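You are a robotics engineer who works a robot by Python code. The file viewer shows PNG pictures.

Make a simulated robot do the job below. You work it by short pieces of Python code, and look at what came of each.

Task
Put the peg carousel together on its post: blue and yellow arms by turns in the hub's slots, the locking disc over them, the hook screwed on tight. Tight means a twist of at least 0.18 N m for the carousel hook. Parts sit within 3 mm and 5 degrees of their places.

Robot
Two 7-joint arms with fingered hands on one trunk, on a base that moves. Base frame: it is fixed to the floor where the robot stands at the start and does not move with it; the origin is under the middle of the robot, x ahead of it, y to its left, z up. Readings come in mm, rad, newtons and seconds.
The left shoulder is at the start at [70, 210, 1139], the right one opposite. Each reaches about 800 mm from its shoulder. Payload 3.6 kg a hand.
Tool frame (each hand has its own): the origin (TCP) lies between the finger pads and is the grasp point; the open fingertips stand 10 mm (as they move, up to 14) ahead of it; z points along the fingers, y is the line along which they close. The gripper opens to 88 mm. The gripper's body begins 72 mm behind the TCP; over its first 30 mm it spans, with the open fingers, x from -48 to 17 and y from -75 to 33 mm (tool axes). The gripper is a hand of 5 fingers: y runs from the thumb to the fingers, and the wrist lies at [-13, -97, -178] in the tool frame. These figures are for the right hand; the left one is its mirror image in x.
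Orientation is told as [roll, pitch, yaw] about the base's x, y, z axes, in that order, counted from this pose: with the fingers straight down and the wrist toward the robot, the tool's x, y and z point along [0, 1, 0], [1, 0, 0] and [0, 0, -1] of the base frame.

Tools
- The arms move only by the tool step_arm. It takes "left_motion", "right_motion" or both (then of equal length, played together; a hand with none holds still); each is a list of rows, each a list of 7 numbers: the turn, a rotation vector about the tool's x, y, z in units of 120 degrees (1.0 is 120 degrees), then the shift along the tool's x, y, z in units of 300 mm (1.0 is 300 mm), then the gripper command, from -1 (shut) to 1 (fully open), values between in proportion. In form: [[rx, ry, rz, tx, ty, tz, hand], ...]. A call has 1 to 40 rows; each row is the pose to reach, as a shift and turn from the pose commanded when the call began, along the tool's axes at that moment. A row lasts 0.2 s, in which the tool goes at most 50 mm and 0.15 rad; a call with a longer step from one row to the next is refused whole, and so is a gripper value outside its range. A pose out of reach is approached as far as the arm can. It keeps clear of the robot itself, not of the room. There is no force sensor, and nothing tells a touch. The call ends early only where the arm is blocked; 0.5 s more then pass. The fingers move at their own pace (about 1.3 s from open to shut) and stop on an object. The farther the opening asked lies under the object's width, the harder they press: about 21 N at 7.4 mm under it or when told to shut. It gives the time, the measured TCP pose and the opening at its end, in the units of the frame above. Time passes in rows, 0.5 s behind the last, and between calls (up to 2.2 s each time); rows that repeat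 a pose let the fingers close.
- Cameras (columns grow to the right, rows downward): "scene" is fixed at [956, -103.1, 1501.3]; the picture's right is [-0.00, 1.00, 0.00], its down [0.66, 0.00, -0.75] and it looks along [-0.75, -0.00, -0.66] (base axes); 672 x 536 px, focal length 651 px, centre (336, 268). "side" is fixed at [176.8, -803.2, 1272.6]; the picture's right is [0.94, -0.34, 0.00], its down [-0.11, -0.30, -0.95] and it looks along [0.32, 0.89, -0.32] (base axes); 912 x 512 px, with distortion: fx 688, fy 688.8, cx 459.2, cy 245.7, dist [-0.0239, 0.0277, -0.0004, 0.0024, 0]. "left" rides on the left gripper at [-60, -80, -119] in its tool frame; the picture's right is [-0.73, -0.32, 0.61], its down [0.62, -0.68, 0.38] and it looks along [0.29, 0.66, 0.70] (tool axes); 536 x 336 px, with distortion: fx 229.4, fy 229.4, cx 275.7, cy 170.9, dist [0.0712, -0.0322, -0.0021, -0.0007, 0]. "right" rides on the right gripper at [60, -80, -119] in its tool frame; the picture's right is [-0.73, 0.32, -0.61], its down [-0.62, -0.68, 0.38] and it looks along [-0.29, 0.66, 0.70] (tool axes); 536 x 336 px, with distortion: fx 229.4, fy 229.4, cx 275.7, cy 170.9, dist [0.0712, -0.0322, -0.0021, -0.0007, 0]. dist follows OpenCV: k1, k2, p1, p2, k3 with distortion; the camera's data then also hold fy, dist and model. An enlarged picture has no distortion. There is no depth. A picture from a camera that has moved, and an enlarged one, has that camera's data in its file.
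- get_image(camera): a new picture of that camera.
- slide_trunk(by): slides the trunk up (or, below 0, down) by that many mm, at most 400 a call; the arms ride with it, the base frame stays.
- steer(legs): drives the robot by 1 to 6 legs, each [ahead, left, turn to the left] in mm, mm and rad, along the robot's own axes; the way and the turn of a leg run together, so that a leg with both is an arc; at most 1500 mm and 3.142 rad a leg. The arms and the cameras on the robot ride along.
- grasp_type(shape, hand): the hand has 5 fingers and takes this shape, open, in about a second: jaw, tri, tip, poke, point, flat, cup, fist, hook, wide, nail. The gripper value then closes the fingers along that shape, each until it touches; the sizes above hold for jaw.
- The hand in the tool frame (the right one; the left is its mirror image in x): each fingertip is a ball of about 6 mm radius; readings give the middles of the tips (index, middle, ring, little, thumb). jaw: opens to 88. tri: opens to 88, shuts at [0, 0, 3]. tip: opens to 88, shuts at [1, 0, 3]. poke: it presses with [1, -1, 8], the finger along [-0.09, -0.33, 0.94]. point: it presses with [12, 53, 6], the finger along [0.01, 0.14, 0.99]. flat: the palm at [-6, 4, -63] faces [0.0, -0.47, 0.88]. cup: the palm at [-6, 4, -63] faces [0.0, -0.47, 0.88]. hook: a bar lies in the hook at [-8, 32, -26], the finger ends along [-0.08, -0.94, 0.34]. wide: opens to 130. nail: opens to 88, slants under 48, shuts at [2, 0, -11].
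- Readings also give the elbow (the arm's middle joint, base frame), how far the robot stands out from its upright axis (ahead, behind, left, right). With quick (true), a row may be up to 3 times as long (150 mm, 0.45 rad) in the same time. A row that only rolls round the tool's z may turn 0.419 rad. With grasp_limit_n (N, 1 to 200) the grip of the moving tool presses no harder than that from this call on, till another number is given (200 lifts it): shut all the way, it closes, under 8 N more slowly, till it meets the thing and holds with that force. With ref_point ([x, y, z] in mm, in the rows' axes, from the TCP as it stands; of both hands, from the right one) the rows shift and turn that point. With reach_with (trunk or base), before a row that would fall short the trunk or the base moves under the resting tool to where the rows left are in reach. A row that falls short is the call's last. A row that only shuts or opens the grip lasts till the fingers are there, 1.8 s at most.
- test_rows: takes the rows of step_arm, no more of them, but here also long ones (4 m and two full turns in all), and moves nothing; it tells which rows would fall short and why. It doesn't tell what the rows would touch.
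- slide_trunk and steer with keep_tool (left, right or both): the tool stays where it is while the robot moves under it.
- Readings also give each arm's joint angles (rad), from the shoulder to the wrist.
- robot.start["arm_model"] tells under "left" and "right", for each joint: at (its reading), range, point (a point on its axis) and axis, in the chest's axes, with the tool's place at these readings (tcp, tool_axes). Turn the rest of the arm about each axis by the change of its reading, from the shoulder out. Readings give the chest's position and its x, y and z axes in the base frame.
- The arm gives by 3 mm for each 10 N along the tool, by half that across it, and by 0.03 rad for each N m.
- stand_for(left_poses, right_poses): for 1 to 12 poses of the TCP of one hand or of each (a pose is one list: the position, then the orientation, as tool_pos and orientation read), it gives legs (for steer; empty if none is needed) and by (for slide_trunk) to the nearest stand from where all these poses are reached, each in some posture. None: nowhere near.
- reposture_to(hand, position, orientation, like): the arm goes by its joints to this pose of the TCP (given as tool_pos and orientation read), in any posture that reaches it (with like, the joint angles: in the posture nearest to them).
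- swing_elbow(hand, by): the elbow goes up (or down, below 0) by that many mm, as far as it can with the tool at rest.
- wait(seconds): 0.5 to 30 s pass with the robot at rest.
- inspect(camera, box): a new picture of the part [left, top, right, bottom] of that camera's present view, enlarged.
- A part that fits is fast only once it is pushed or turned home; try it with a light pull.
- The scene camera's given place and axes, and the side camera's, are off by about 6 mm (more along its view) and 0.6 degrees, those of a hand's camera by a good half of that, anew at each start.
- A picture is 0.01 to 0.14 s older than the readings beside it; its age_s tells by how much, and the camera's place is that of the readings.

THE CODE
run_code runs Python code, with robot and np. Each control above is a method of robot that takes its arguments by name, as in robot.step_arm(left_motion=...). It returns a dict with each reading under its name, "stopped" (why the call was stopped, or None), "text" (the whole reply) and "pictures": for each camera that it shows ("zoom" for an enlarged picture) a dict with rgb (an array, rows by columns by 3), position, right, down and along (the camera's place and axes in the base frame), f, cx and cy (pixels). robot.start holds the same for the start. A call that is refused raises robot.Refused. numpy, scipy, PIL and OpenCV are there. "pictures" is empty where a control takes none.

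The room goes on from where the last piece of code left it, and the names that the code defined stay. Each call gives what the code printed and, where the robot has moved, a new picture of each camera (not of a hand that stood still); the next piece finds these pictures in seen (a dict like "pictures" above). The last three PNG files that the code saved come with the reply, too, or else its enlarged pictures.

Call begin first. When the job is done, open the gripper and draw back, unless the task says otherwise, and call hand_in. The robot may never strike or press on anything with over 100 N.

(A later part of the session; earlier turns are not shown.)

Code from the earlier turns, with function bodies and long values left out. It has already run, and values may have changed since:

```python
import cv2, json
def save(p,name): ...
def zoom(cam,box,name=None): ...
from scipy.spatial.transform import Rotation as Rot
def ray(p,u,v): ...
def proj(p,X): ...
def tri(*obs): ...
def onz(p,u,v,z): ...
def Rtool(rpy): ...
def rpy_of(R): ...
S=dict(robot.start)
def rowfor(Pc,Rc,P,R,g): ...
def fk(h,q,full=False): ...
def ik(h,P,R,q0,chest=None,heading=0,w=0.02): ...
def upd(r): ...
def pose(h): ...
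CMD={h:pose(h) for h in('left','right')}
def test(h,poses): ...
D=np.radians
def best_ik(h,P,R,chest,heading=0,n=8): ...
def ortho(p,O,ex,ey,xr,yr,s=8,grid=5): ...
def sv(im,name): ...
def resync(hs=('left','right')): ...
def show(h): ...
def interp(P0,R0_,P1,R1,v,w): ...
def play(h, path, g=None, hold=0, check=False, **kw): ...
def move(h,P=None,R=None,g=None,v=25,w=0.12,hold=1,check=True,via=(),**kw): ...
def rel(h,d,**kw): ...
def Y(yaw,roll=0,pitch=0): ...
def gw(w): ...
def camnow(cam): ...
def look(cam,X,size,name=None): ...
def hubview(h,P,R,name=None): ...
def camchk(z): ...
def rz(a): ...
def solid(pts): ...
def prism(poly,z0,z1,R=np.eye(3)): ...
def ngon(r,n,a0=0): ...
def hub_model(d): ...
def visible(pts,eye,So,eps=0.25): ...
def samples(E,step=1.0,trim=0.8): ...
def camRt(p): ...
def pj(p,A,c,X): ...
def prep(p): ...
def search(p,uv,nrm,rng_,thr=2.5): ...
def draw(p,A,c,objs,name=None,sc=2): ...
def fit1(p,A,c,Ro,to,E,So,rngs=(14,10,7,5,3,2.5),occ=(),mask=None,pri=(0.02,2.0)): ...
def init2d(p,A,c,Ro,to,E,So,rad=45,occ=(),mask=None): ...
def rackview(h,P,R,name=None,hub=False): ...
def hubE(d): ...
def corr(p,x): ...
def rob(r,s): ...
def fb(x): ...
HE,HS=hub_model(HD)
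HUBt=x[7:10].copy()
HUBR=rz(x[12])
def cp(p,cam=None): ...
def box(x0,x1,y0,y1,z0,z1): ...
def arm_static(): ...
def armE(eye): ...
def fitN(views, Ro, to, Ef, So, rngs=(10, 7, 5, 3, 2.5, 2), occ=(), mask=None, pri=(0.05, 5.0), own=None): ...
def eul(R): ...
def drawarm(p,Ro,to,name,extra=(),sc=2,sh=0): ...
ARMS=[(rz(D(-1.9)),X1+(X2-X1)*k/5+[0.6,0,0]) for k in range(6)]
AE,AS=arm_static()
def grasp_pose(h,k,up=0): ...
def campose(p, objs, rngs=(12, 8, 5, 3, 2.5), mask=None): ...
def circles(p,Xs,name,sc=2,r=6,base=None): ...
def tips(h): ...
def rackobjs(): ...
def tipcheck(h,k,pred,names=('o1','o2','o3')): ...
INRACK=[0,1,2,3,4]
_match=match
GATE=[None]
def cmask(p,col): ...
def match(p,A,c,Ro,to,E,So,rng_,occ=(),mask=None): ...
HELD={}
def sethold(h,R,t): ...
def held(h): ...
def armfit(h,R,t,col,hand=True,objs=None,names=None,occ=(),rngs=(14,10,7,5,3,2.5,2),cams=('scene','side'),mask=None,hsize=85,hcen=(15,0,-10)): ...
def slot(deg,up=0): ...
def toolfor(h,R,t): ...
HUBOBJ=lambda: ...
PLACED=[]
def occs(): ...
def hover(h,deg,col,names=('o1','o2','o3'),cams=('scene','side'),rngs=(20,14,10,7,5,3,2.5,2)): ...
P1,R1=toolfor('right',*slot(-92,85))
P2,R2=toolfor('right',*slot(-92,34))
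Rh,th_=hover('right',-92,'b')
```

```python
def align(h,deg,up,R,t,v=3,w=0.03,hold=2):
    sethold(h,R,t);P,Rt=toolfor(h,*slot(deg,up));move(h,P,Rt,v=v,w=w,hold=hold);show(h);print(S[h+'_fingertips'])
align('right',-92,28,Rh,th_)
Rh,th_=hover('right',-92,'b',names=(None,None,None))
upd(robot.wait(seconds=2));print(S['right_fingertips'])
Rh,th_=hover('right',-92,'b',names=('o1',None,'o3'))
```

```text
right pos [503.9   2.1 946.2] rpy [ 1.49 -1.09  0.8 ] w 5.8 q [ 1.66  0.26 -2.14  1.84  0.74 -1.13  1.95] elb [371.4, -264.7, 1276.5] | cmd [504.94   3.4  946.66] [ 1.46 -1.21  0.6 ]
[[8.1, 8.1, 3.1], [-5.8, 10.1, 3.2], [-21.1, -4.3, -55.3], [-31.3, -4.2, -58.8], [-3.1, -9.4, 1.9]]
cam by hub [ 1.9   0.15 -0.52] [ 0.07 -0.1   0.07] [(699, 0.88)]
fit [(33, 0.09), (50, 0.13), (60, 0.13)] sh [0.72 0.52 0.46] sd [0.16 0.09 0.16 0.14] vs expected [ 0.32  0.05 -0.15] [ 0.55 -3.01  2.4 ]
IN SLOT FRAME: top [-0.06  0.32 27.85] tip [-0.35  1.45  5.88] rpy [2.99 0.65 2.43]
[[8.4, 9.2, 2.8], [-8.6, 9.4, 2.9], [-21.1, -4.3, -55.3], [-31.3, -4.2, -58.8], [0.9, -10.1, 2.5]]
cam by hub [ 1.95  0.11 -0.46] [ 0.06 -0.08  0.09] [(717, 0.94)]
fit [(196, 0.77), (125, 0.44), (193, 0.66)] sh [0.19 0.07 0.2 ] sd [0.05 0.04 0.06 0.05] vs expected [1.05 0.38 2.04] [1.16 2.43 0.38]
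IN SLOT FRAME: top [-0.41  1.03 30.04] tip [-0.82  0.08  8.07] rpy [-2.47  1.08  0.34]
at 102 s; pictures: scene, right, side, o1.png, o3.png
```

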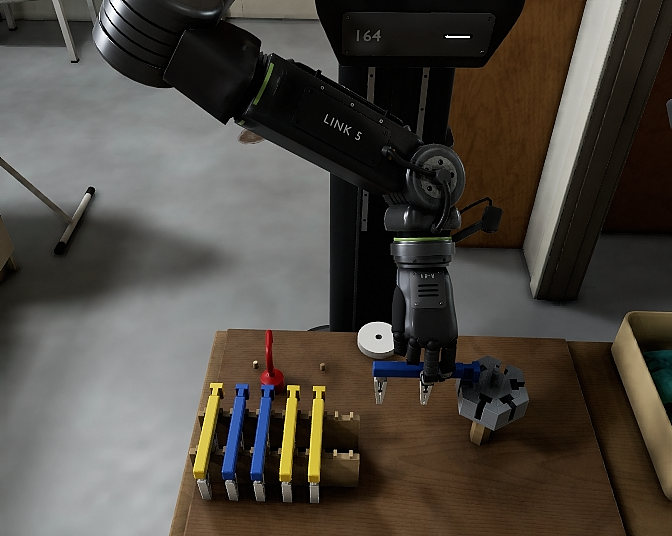

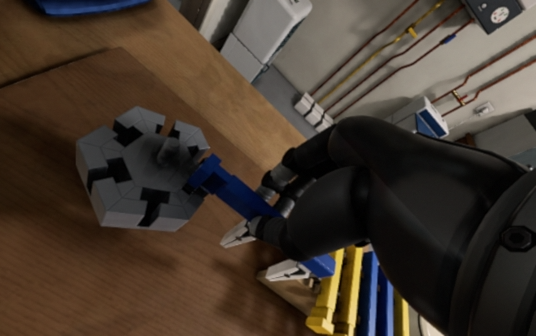

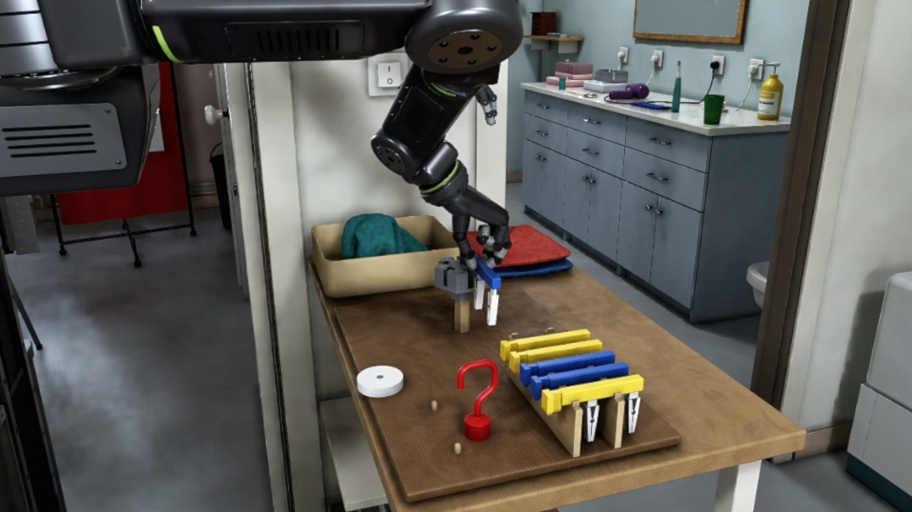

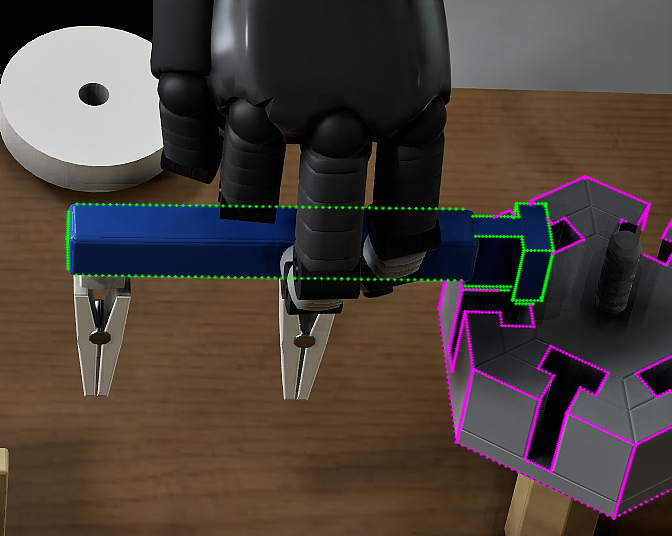

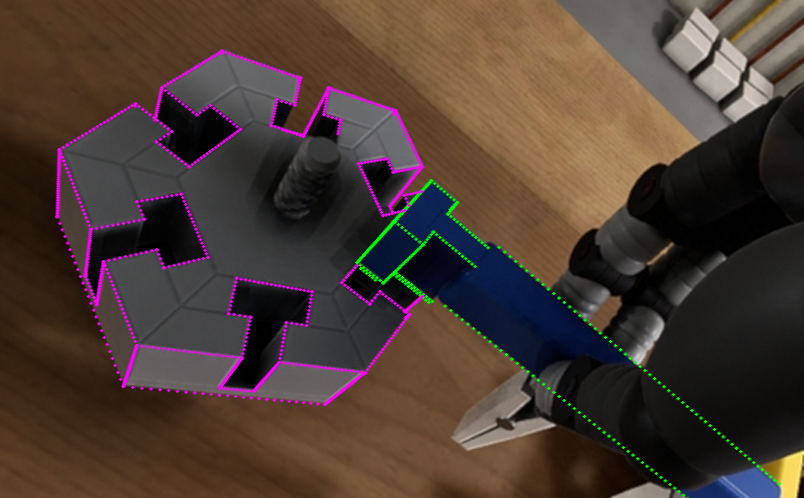

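```python
def watch(h,n=5,dt=0.5):
    for i in range(n):
        r=upd(robot.wait(seconds=dt));t=S[h+'_fingertips'];print(r['clock'],S[h+'_gripper_width'],t[0],t[1],t[4])
rel('right',[0,0,4]);watch('right',4)
move('right',None,None,hold=3,check=False,grasp_limit_n=9);print('limit 9');watch('right',6)
```

```text
102.6 6.4 [8.4, 9.2, 2.8] [-8.6, 9.4, 2.9] [0.9, -10.1, 2.5]
103.1 6.4 [8.4, 9.2, 2.8] [-8.6, 9.4, 2.9] [0.9, -10.1, 2.5]
103.6 6.4 [8.4, 9.2, 2.8] [-8.6, 9.4, 2.9] [0.9, -10.1, 2.5]
104.2 6.5 [8.4, 9.2, 2.8] [-8.6, 9.4, 2.9] [0.9, -10.1, 2.5]
limit 9
106.1 8.3 [6.0, 8.3, 4.0] [-8.6, 9.4, 2.9] [-0.4, -11.8, 1.7]
106.6 8.3 [6.0, 8.3, 4.0] [-8.6, 9.4, 2.9] [-0.4, -11.8, 1.7]
107.1 7.2 [7.8, 9.4, 2.8] [-8.6, 9.4, 2.9] [0.0, -11.7, 2.6]
107.6 7.4 [7.8, 9.4, 2.8] [-8.6, 9.4, 2.9] [0.0, -11.7, 2.6]
108.1 7.4 [7.8, 9.4, 2.8] [-8.6, 9.4, 2.9] [0.0, -11.7, 2.6]
108.6 7.4 [7.8, 9.4, 2.8] [-8.6, 9.4, 2.9] [0.0, -11.7, 2.6]
at 109 s; pictures: scene, right, side
```

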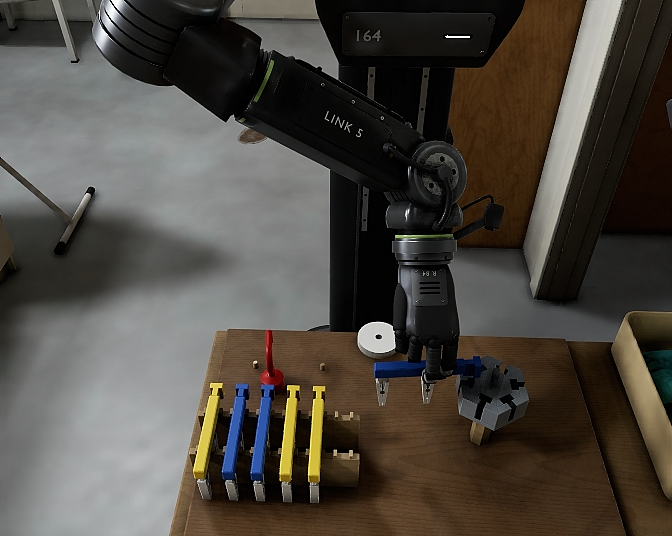

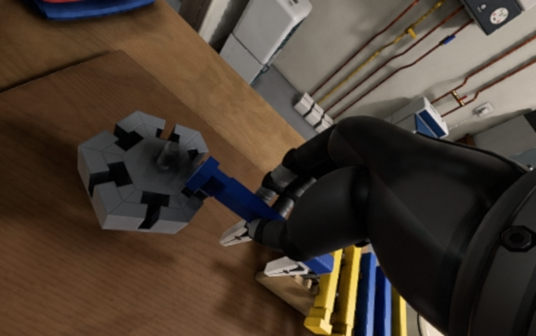

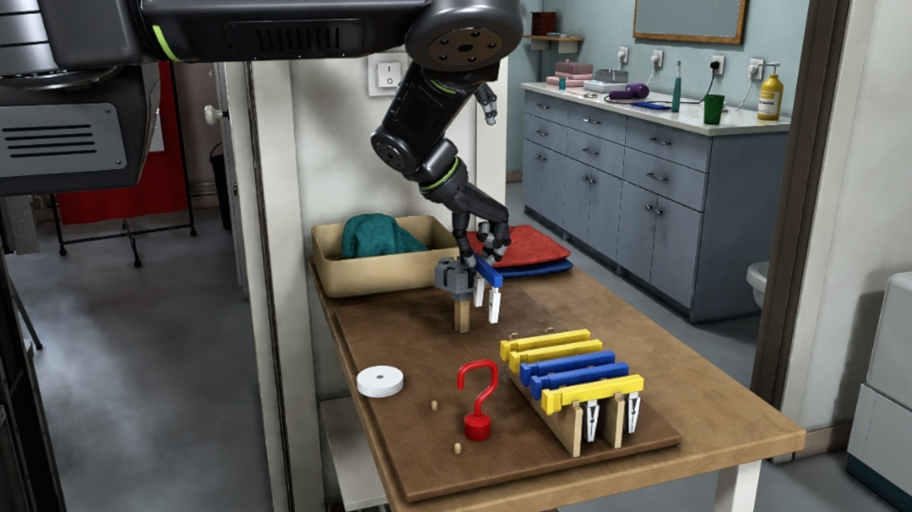

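```python
sethold('right',Rh,th_+[0,0,4])
for i in range(3):
    Rh,th_=hover('right',-92,'b',names=('o1','o2','o3') if i==2 else (None,None,None),rngs=(30,24,16,10,7,5,3,2.5,2));sethold('right',Rh,th_)
    watch('right',1,1.5)
```

```text
cam by hub [ 0.34  0.09 -1.1 ] [ 0.13 -0.1   0.05] [(718, 0.91)]
fit [(197, 0.79), (122, 0.51), (186, 0.69)] sh [ 0.27 -0.07  0.23] sd [0.05 0.04 0.05 0.04] vs expected [-3.23  0.74  0.75] [ 1.77 -1.14  3.11]
IN SLOT FRAME: top [-1.04 -2.22 34.79] tip [-2.11 -2.81 12.82] rpy [-1.37  2.88  3.5 ]
110.1 7.4 [7.8, 9.4, 2.8] [-8.6, 9.4, 2.9] [0.0, -11.7, 2.6]
cam by hub [ 0.3   0.03 -1.13] [ 0.15 -0.12  0.05] [(701, 0.93)]
fit [(196, 0.75), (124, 0.5), (186, 0.7)] sh [ 0.24 -0.06  0.21] sd [0.05 0.04 0.05 0.05] vs expected [-0.05  0.01 -0.04] [-0.01  0.01  0.02]
IN SLOT FRAME: top [-1.05 -2.27 34.75] tip [-2.12 -2.86 12.78] rpy [-1.38  2.87  3.52]
111.6 7.4 [7.0, 9.0, 2.6] [-8.6, 9.4, 2.9] [1.2, -11.1, 1.7]
cam by hub [ 0.25  0.06 -1.15] [ 0.14 -0.14  0.04] [(703, 0.93)]
fit [(198, 0.8), (124, 0.49), (190, 0.66)] sh [ 0.21 -0.01  0.21] sd [0.05 0.04 0.05 0.05] vs expected [ 1.32  0.19 -0.07] [-0.16  0.57 -1.39]
IN SLOT FRAME: top [-1.28 -0.95 34.68] tip [-2.3  -1.74 12.72] rpy [-1.96  2.73  2.1 ]
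113.1 7.4 [7.0, 9.0, 2.6] [-8.6, 9.4, 2.9] [1.2, -11.1, 1.7]
at 113 s; pictures: scene, side, o1.png, o2.png, o3.png
```

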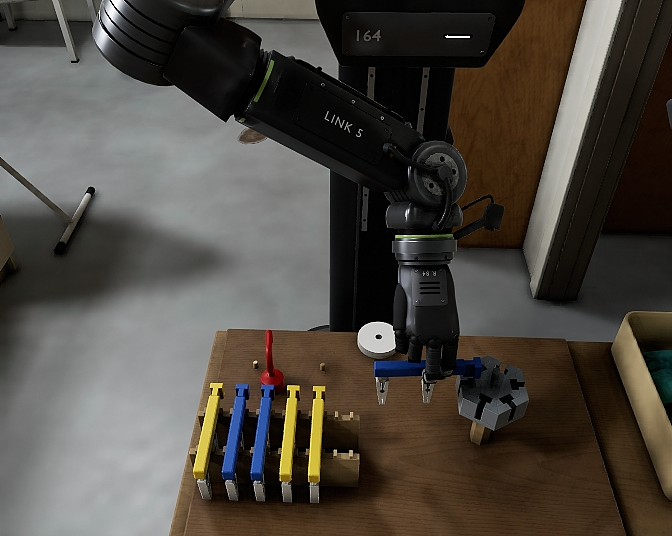

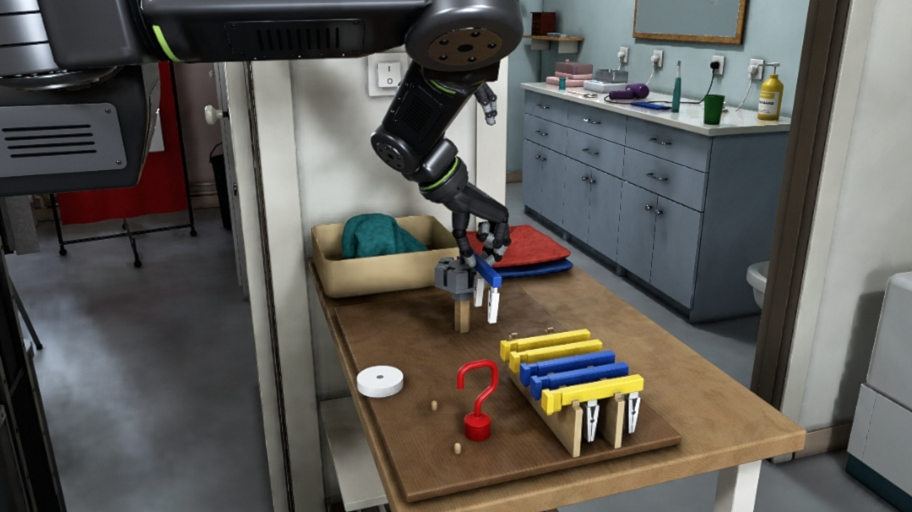

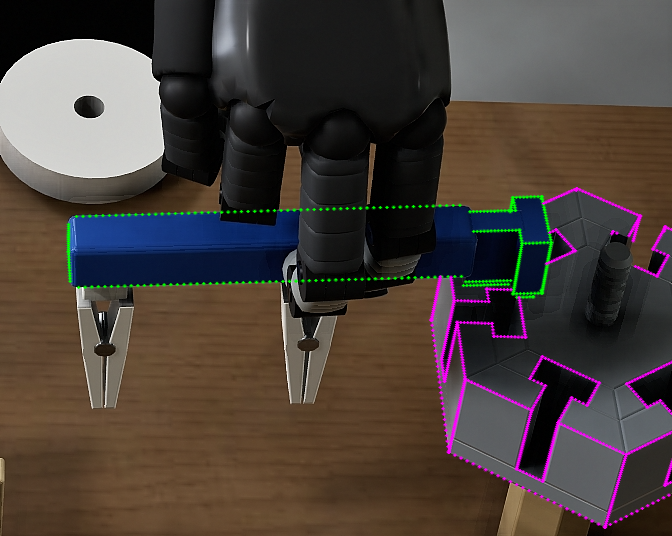

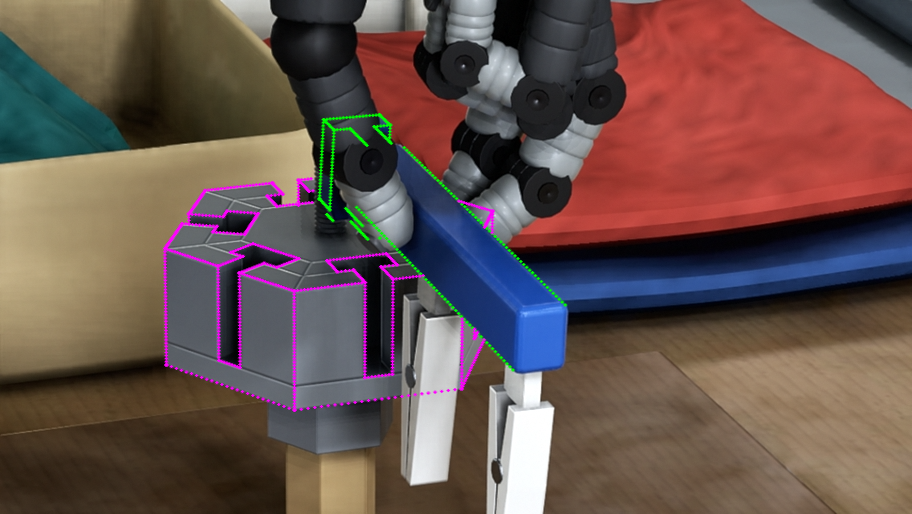

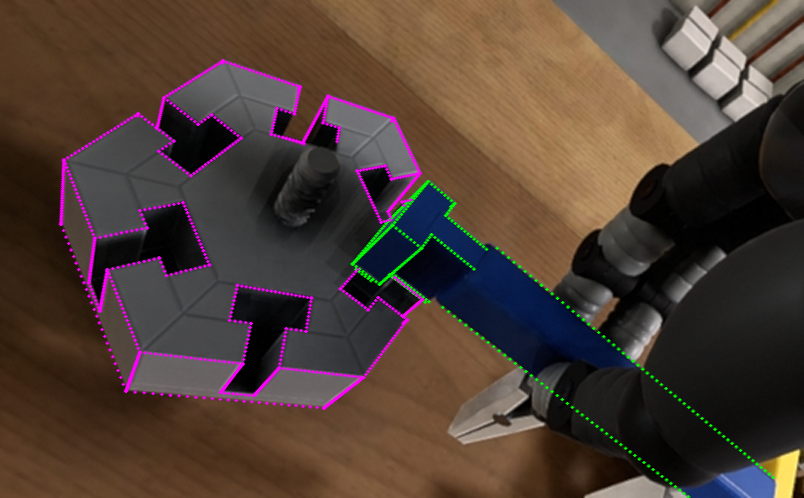

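```python
NN=(None,None,None)
def err(deg,R,t):
    Rs,ts=slot(deg);return Rs.T@(t+R@[0,0,-22]-ts),eul(Rs.T@R)
def lineup(h,deg,col,R,t,up=26.5,tol=0.6,n=4,cams=('scene','side')):
    for i in range(n):
        align(h,deg,up,R,t);R,t=hover(h,deg,col,names=('o1','o2','o3'),cams=cams,rngs=(24,16,10,7,5,3,2.5,2));e,a=err(deg,R,t)
        if np.abs(e[:2]).max()<tol and np.abs(a).max()<1.2: return R,t,True
    return R,t,False
Rh,th_,ok=lineup('right',-92,'b',Rh,th_)
if ok:
    align('right',-92,18,Rh,th_,v=2);Rh,th_=hover('right',-92,'b')
```

```text
right pos [504.8   1.9 944.3] rpy [-1.2  -3.04 -1.26] w 8.5 q [ 1.65  0.22 -2.14  1.83  0.74 -1.21  1.98] elb [375.6, -252.5, 1270.8] | cmd [504.27   1.82 944.74] [-1.29 -3.15 -1.44]
[[7.0, 9.0, 2.6], [-8.6, 9.4, 2.9], [-21.1, -4.3, -55.3], [-31.3, -4.2, -58.8], [0.5, -10.9, 1.8]]
cam by hub [ 0.3  -0.45 -0.59] [ 0.09 -0.02  0.09] [(718, 0.92)]
fit [(197, 0.76), (127, 0.5), (192, 0.71)] sh [ 0.31 -0.19  0.24] sd [0.05 0.04 0.05 0.04] vs expected [1.14 0.32 0.53] [ 0.25 -0.25  0.8 ]
IN SLOT FRAME: top [-0.36  1.13 27.03] tip [-0.46  1.22  5.03] rpy [0.24 0.26 0.81]
right pos [501.2   3.2 944.1] rpy [-1.72 -2.52 -2.23] w 8.5 q [ 1.64  0.21 -2.14  1.83  0.76 -1.23  1.98] elb [374.7, -250.2, 1272.0] | cmd [502.47   1.5  944.42] [-1.55 -2.91 -2.23]
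[[7.0, 9.0, 2.6], [-8.6, 9.4, 2.9], [-21.1, -4.3, -55.3], [-31.3, -4.2, -58.8], [0.5, -10.9, 1.8]]
cam by hub [ 1.18 -0.6  -0.94] [ 0.08 -0.08  0.04] [(719, 0.89)]
fit [(197, 0.75), (123, 0.48), (189, 0.74)] sh [ 0.35 -0.19  0.23] sd [0.05 0.04 0.05 0.04] vs expected [-1.16  0.22 -0.6 ] [-0.18  0.75 -0.07]
IN SLOT FRAME: top [-0.18 -1.16 25.9 ] tip [-0.1  -1.45  3.9 ] rpy [-0.74 -0.21 -0.07]
right pos [503.6   1.9 944.6] rpy [-1.66 -3.38 -2.23] w 8.5 q [ 1.64  0.21 -2.14  1.83  0.74 -1.23  1.99] elb [376.5, -251.7, 1273.5] | cmd [503.72   1.28 944.87] [-1.34 -3.65 -2.17]
[[7.0, 9.0, 2.6], [-8.6, 9.4, 2.9], [-21.1, -4.3, -55.3], [-31.3, -4.2, -58.8], [0.5, -10.9, 1.8]]
cam by hub [ 0.54  0.31 -1.16] [ 0.12 -0.03  0.05] [(704, 0.9)]
fit [(195, 0.74), (123, 0.49), (193, 0.72)] sh [ 0.32 -0.17  0.25] sd [0.05 0.04 0.05 0.04] vs expected [ 0.17  0.26 -0.13] [-0.21 -0.3  -0.13]
IN SLOT FRAME: top [-0.26  0.16 26.37] tip [-0.19  0.28  4.37] rpy [ 0.31 -0.2  -0.13]
right pos [502.6   1.6 935.6] rpy [-1.38 -3.15 -1.78] w 8.5 q [ 1.62  0.21 -2.15  1.83  0.71 -1.22  2.  ] elb [376.2, -254.0, 1266.7] | cmd [503.64   1.04 936.33] [-1.14 -3.35 -2.06]
[[7.0, 9.0, 2.6], [-8.6, 9.4, 2.9], [-21.1, -4.3, -55.3], [-31.3, -4.2, -58.8], [0.5, -10.9, 1.8]]
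cam by hub [ 1.85 -1.79 -0.59] [-0.03  0.02  1.13] [(686, 0.86)]
fit [(162, 0.71), (112, 0.52), (160, 0.57)] sh [-0.3  -0.14 -0.3 ] sd [0.06 0.05 0.06 0.06] vs expected [-0.86 -0.5   0.67] [ 0.29 -0.32 -0.34]
IN SLOT FRAME: top [ 0.53 -0.84 18.67] tip [ 0.41 -0.72 -3.33] rpy [ 0.31  0.3  -0.34]
at 117 s; pictures: scene, right, side, o1.png, o2.png, o3.png
```

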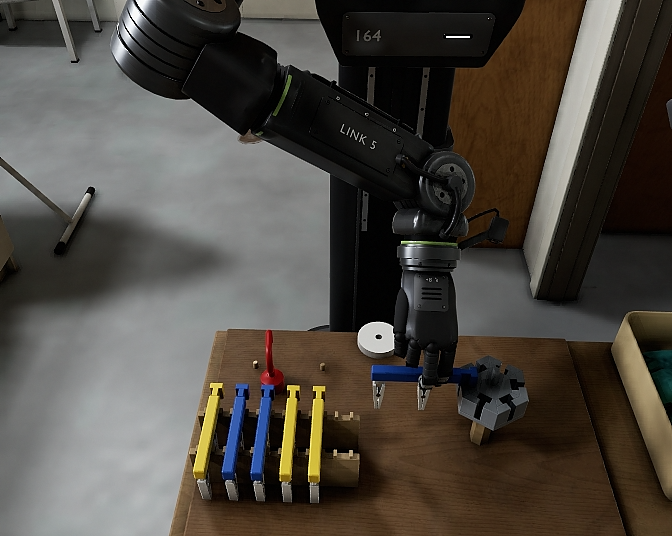

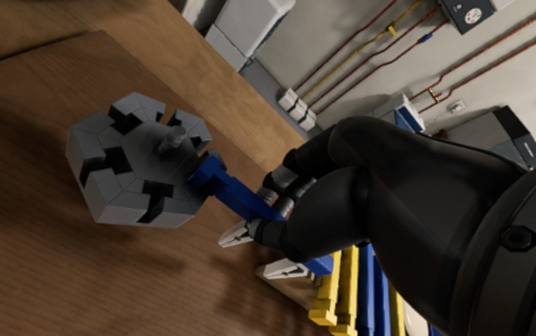

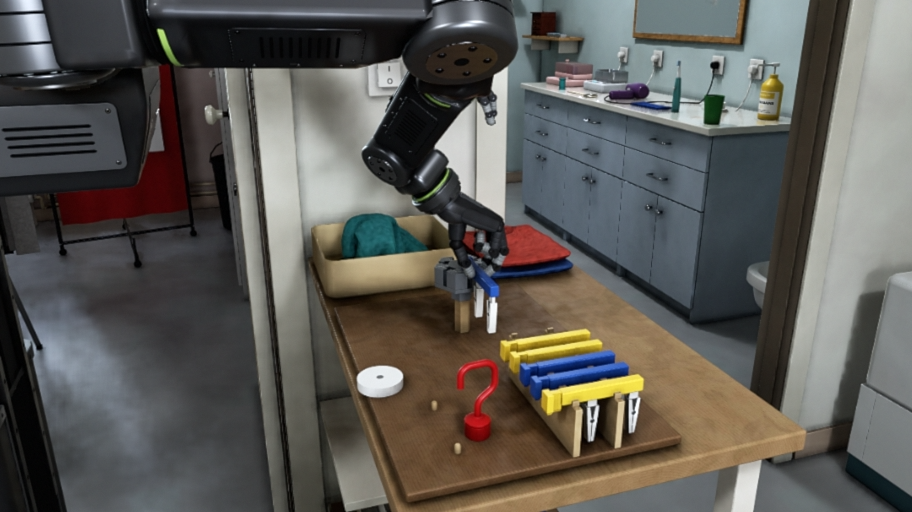

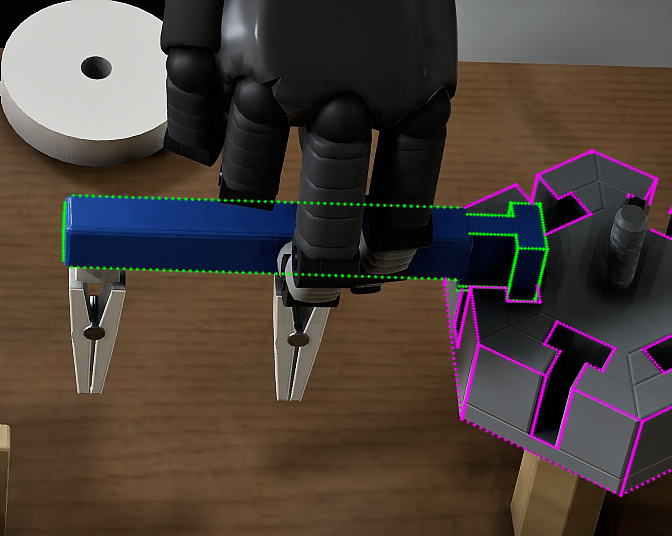

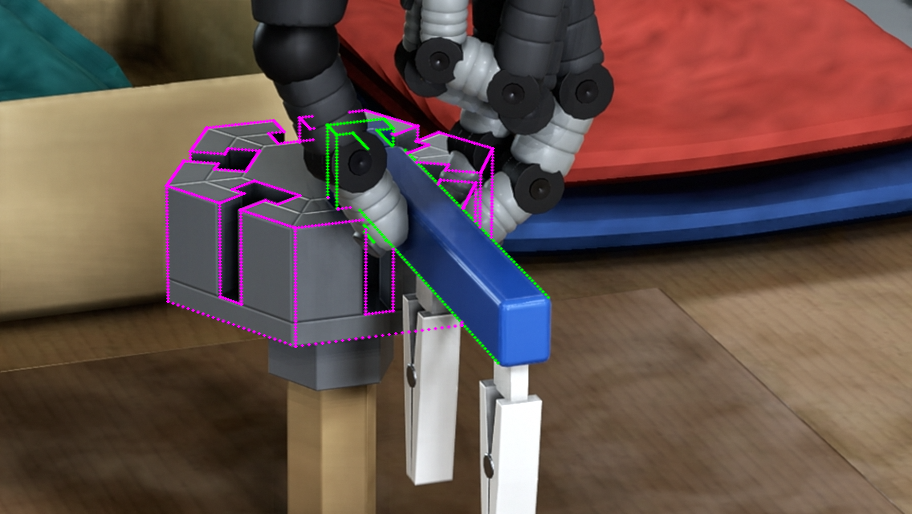

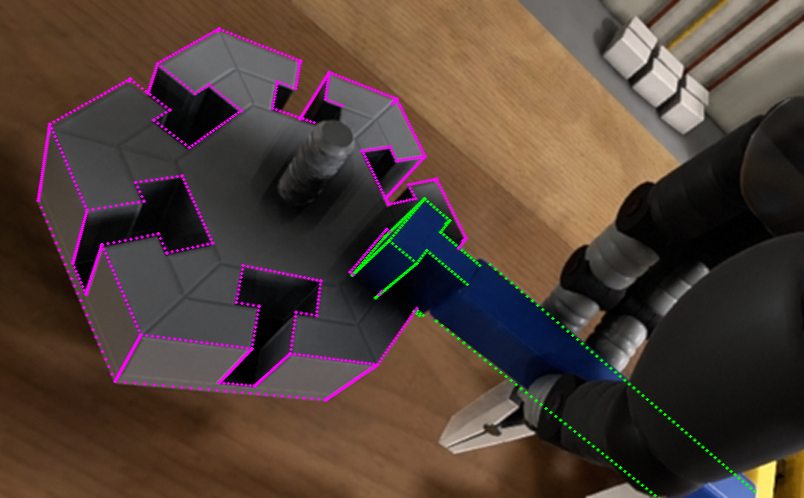

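```python
HUB_t0,HUB_R0=HUBt.copy(),HUBR.copy()
def hubfit(extra=(),quiet=False):
    global HUBR,HUBt
    vs=[cp(look(c_,HUBt+[0,0,-8],90)) for c_ in('scene','side')]
    R,t,q=fitN(vs,HUBR,HUBt,lambda e:HE,HS,rngs=(8,5,3,2.5,2),occ=[(a,b,AS) for a,b in list(PLACED)+list(extra)],pri=(1.0,60.))
    if not quiet: print('hub',t-HUB_t0,eul(R@HUB_R0.T),q['q'])
    if max(x[1] for x in q['q'])>0.4: HUBR,HUBt=R,t
    return vs
_hover=hover
def hover(h,deg,col,**kw):
    hubfit([held(h)]);return _hover(h,deg,col,**kw)
sethold('right',Rh,th_);hubfit([held('right')])
rel('right',[0.4,0.2,-9],v=2,hold=2);show('right')
Rh,th_=hover('right',-92,'b')
```

```text
hub [-0.08 -0.13  0.04] [ 0.1  -0.06 -1.06] [(725, 0.93), (523, 0.73)]
right pos [502.5   2.6 927.6] rpy [-1.32 -3.38 -1.72] w 8.4 q [ 1.61  0.2  -2.17  1.8   0.7  -1.2   2.01] elb [377.1, -245.8, 1268.0] | cmd [504.04   1.24 927.33] [-1.14 -3.35 -2.06]
hub [-0.01 -0.2   0.09] [ 0.03  0.02 -0.77] [(746, 0.93), (593, 0.73)]
cam by hub [ 0.19 -0.5  -0.97] [ 0.   -0.05  0.1 ] [(710, 0.9)]
fit [(146, 0.73), (106, 0.53), (119, 0.64)] sh [ 0.13 -0.16  0.08] sd [0.05 0.05 0.06 0.05] vs expected [ 0.09 -0.14  0.58] [-0.44 -0.9   0.5 ]
IN SLOT FRAME: top [ 0.25 -0.04 10.18] tip [  0.3    0.45 -11.82] rpy [ 1.26 -0.14  0.93]
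at 119 s; pictures: scene, right, side, o1.png, o2.png, o3.png
```

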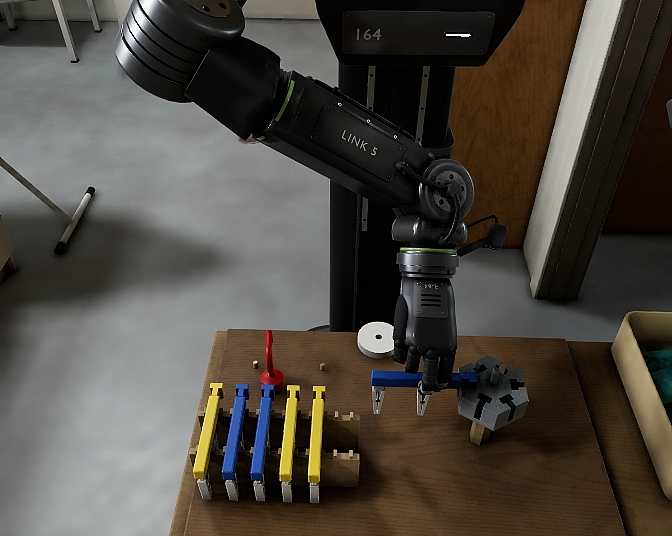

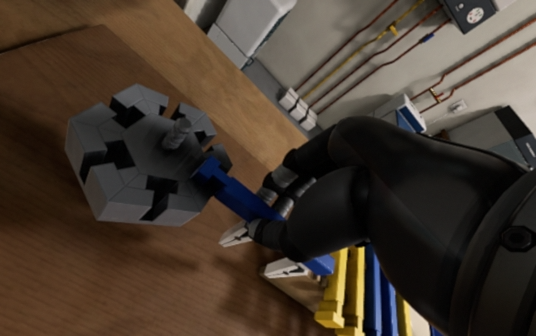

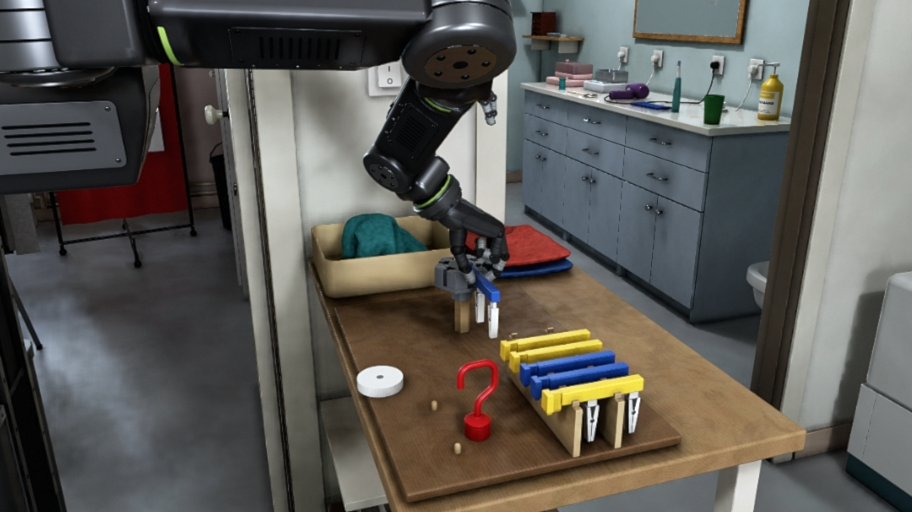

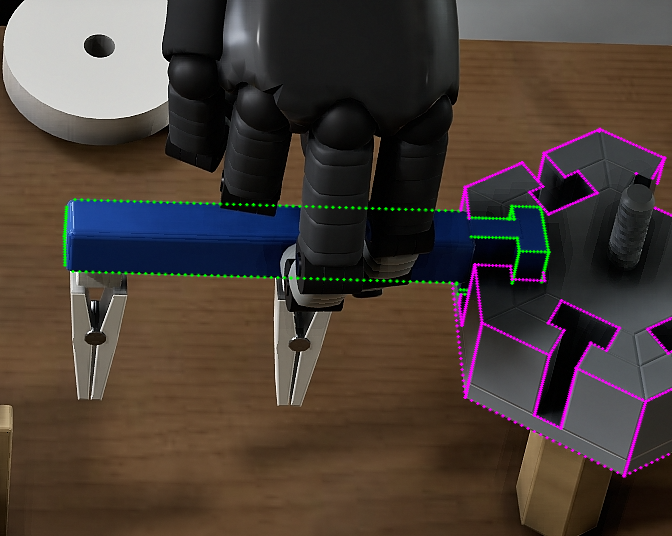

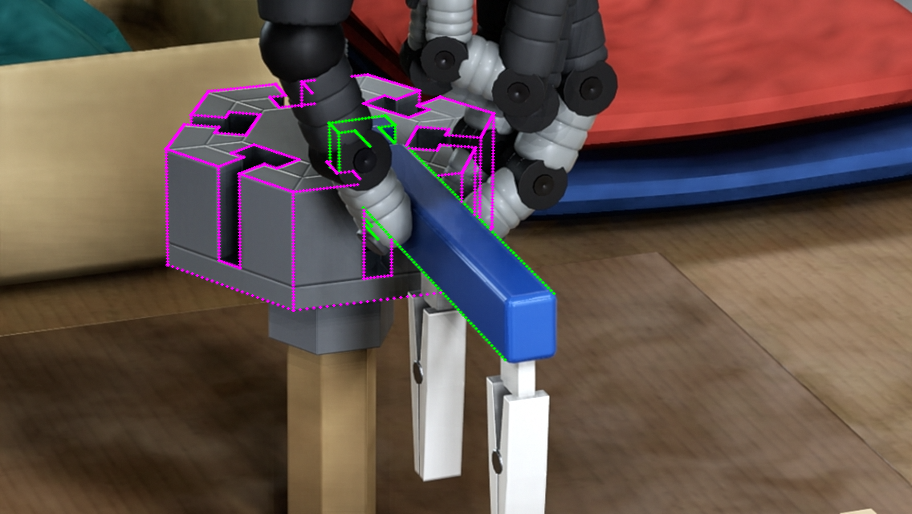

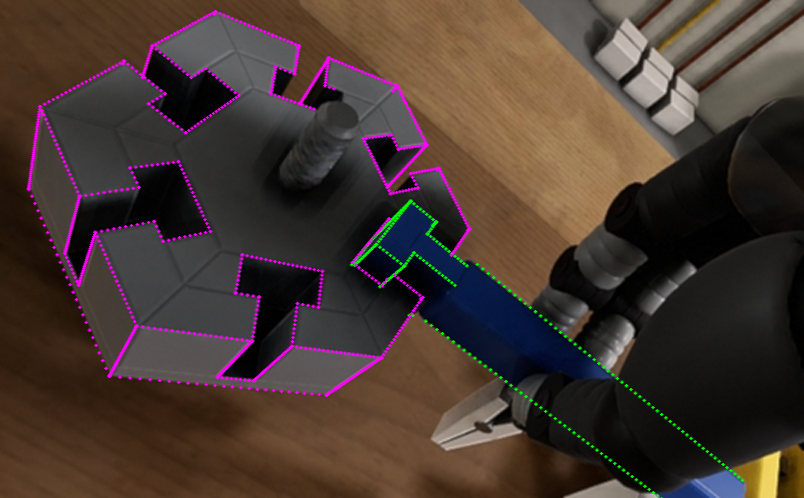

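```python
sethold('right',Rh,th_)
rel('right',[0,0,-11.2],v=2,hold=2);show('right')
Rh,th_=hover('right',-92,'b')
```

```text
right pos [502.7   2.2 917.3] rpy [-1.32 -3.27 -1.72] w 8.4 q [ 1.58  0.2  -2.17  1.78  0.68 -1.2   2.02] elb [378.0, -246.7, 1254.9] | cmd [504.04   1.24 916.13] [-1.14 -3.35 -2.06]
hub [-0.01 -0.04  0.11] [ 0.02 -0.08 -0.67] [(773, 0.94), (528, 0.56)]
cam by hub [ 1.27  0.12 -0.32] [-0.08 -0.14 -0.05] [(711, 0.86)]
fit [(92, 0.71), (98, 0.77), (74, 0.55)] sh [ 0.04 -0.37  0.11] sd [0.07 0.06 0.07 0.06] vs expected [-0.25  0.3   0.7 ] [ 0.98  0.38 -0.51]
IN SLOT FRAME: top [ 0.13 -0.32 -0.35] tip [ -0.19  -0.04 -22.34] rpy [0.75 0.83 0.32]
at 121 s; pictures: scene, right, side, o1.png, o2.png, o3.png
```

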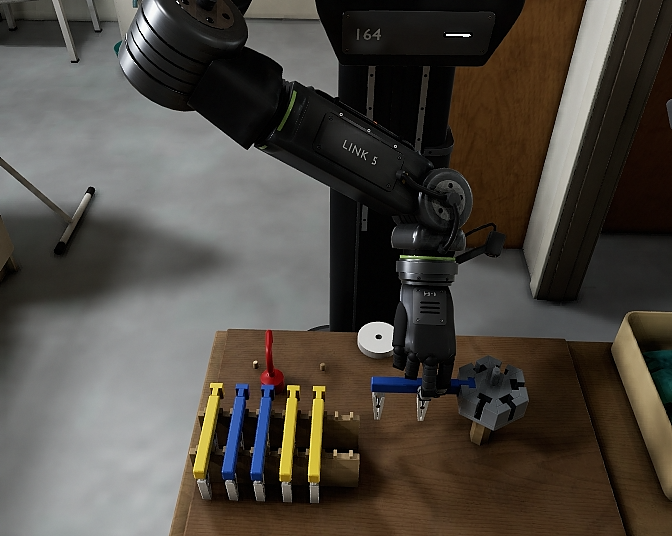

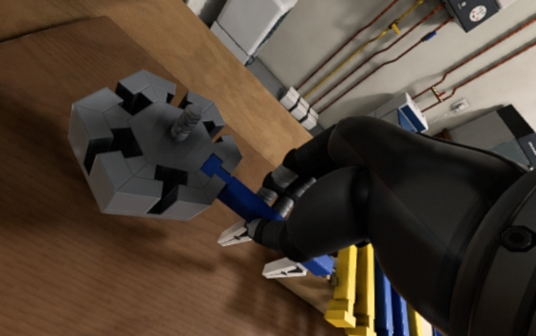

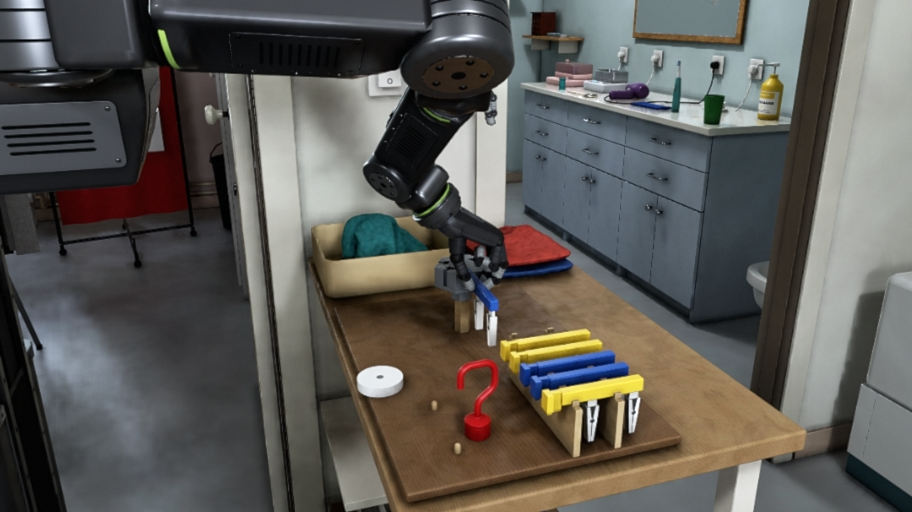

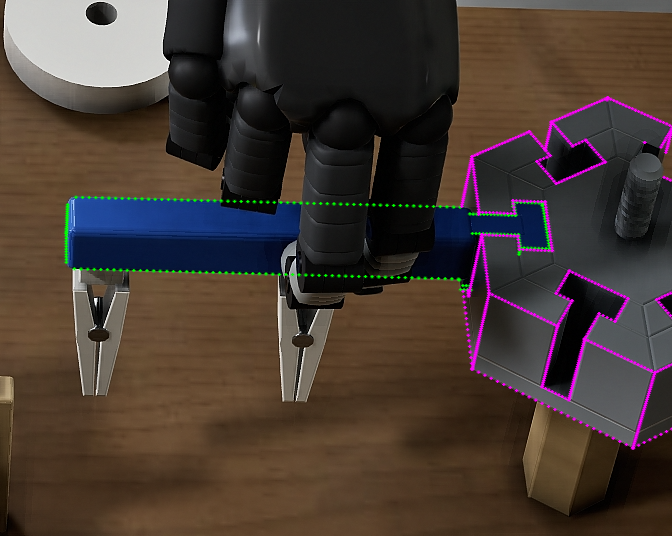

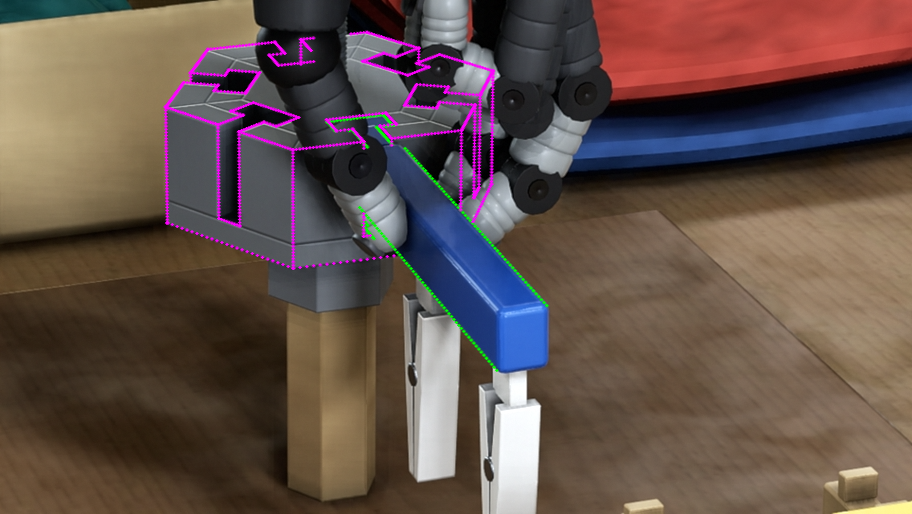

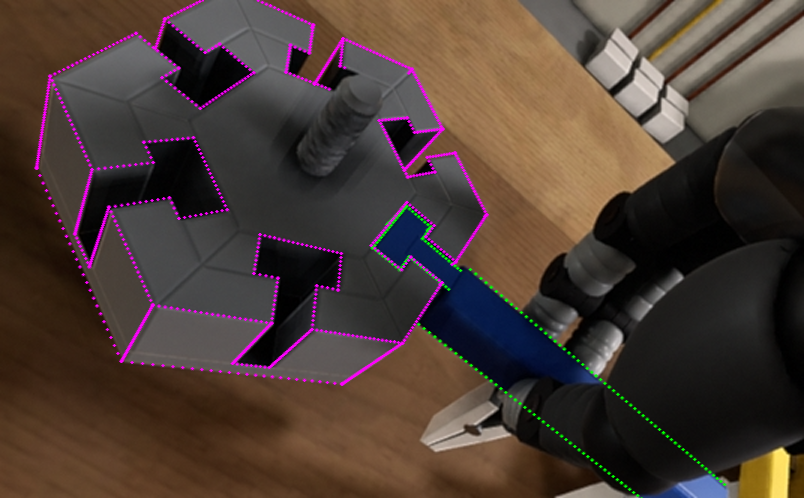

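```python
def release(h,up=70):
    move(h,None,None,g=gw(34),hold=3,check=False);rel(h,[0,0,up],v=10,hold=1);show(h)
def placedfit(deg,col):
    hubfit([slot(deg,-0.4)]);R,t=slot(deg,-0.4);R=R@Rot.from_euler('y',D(1.5)).as_matrix()
    vs=[cp(look(c_,t+R@[50,0,-8],130 if c_=='scene' else 100)) for c_ in('scene','side')];GATE[0]=col
    try: R2,t2,q=fitN(vs,R,t,armE,AS,occ=[(HUBR,HUBt,HS)]+[(a,b,AS) for a,b in PLACED if np.linalg.norm(b-t)>5],rngs=(12,8,5,3,2.5,2),pri=(1.,10.))
    finally: GATE[0]=None
    Rs,ts=slot(deg);print('placed',deg,Rs.T@(t2-ts),eul(Rs.T@R2),q['q']);return R2,t2
TIPCAM={'right':np.array([[-11.28,38.79,140.65],[-7.53,14.82,157.05]])}
def tipsee(h,k,names=('o1','o2','o3')):
    Ra,ta=ARMS[k];P=CMD[h][0]
    ph=campose(cp(look(h,P+Ra@[-14,0,-12],100)),rackobjs());A,c=camRt(ph);Xs=TIPCAM[h]@A+c;L=(Xs-ta)@Ra;print(ph['info'],'\nthumb,index in arm frame',L[0],L[1],S[h+'_fingertips'])
    ps=cp(look('side',P,60));pc=cp(look('scene',P,60))
    circles(ph,Xs,names[0]);circles(ps,Xs,names[1],1);circles(pc,Xs,names[2],1)
    return L,ph,ps,pc
release('right')
P,R=grasp_pose('right',4,14);P+=[0,2,0]
move('right',P,R,via=[(P+[0,0,90],R)],g=gw(15),v=20,hold=4);show('right')
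PLACED.append(placedfit(-92,'b'))
L,ph,ps,pc=tipsee('right',4)
```

```text
right pos [502.2   3.8 988. ] rpy [-1.32 -3.38 -1.72] w 33.1 q [ 1.75  0.24 -2.1   1.9   0.84 -1.24  1.96] elb [374.0, -257.9, 1304.9] | cmd [504.04   1.24 986.13] [-1.14 -3.35 -2.06]
right pos [ 533.8 -120.9  899.2] rpy [ 0.06 -0.17 88.24] w 15.0 q [ 1.37  0.65 -1.86  1.34  2.17 -0.78 -1.22] elb [326.0, -374.3, 1205.6] | cmd [ 535.7 -123.2  901. ] [ 0.    0.   88.07]
hub [-0.13 -1.36  0.29] [ 1.82 -0.04  0.04] [(760, 0.93), (672, 0.86)]
placed -92 [ 0.31 -0.36  0.05] [0.08 2.46 0.14] [(139, 1.0), (124, 0.69)]
(431, 0.71, array([-0.57,  1.35, -0.61]), array([-4.1, -0.6,  0.3])) 
thumb,index in arm frame [ 45.82 -12.56   8.4 ] [38.18 15.71  8.55] [[6.6, 13.3, 4.4], [-7.0, 13.7, 3.3], [-21.3, -6.1, -46.0], [-30.2, -6.3, -52.0], [-0.5, -14.0, 1.9]]
at 129 s; pictures: scene, right, side, o1.png, o2.png, o3.png
```

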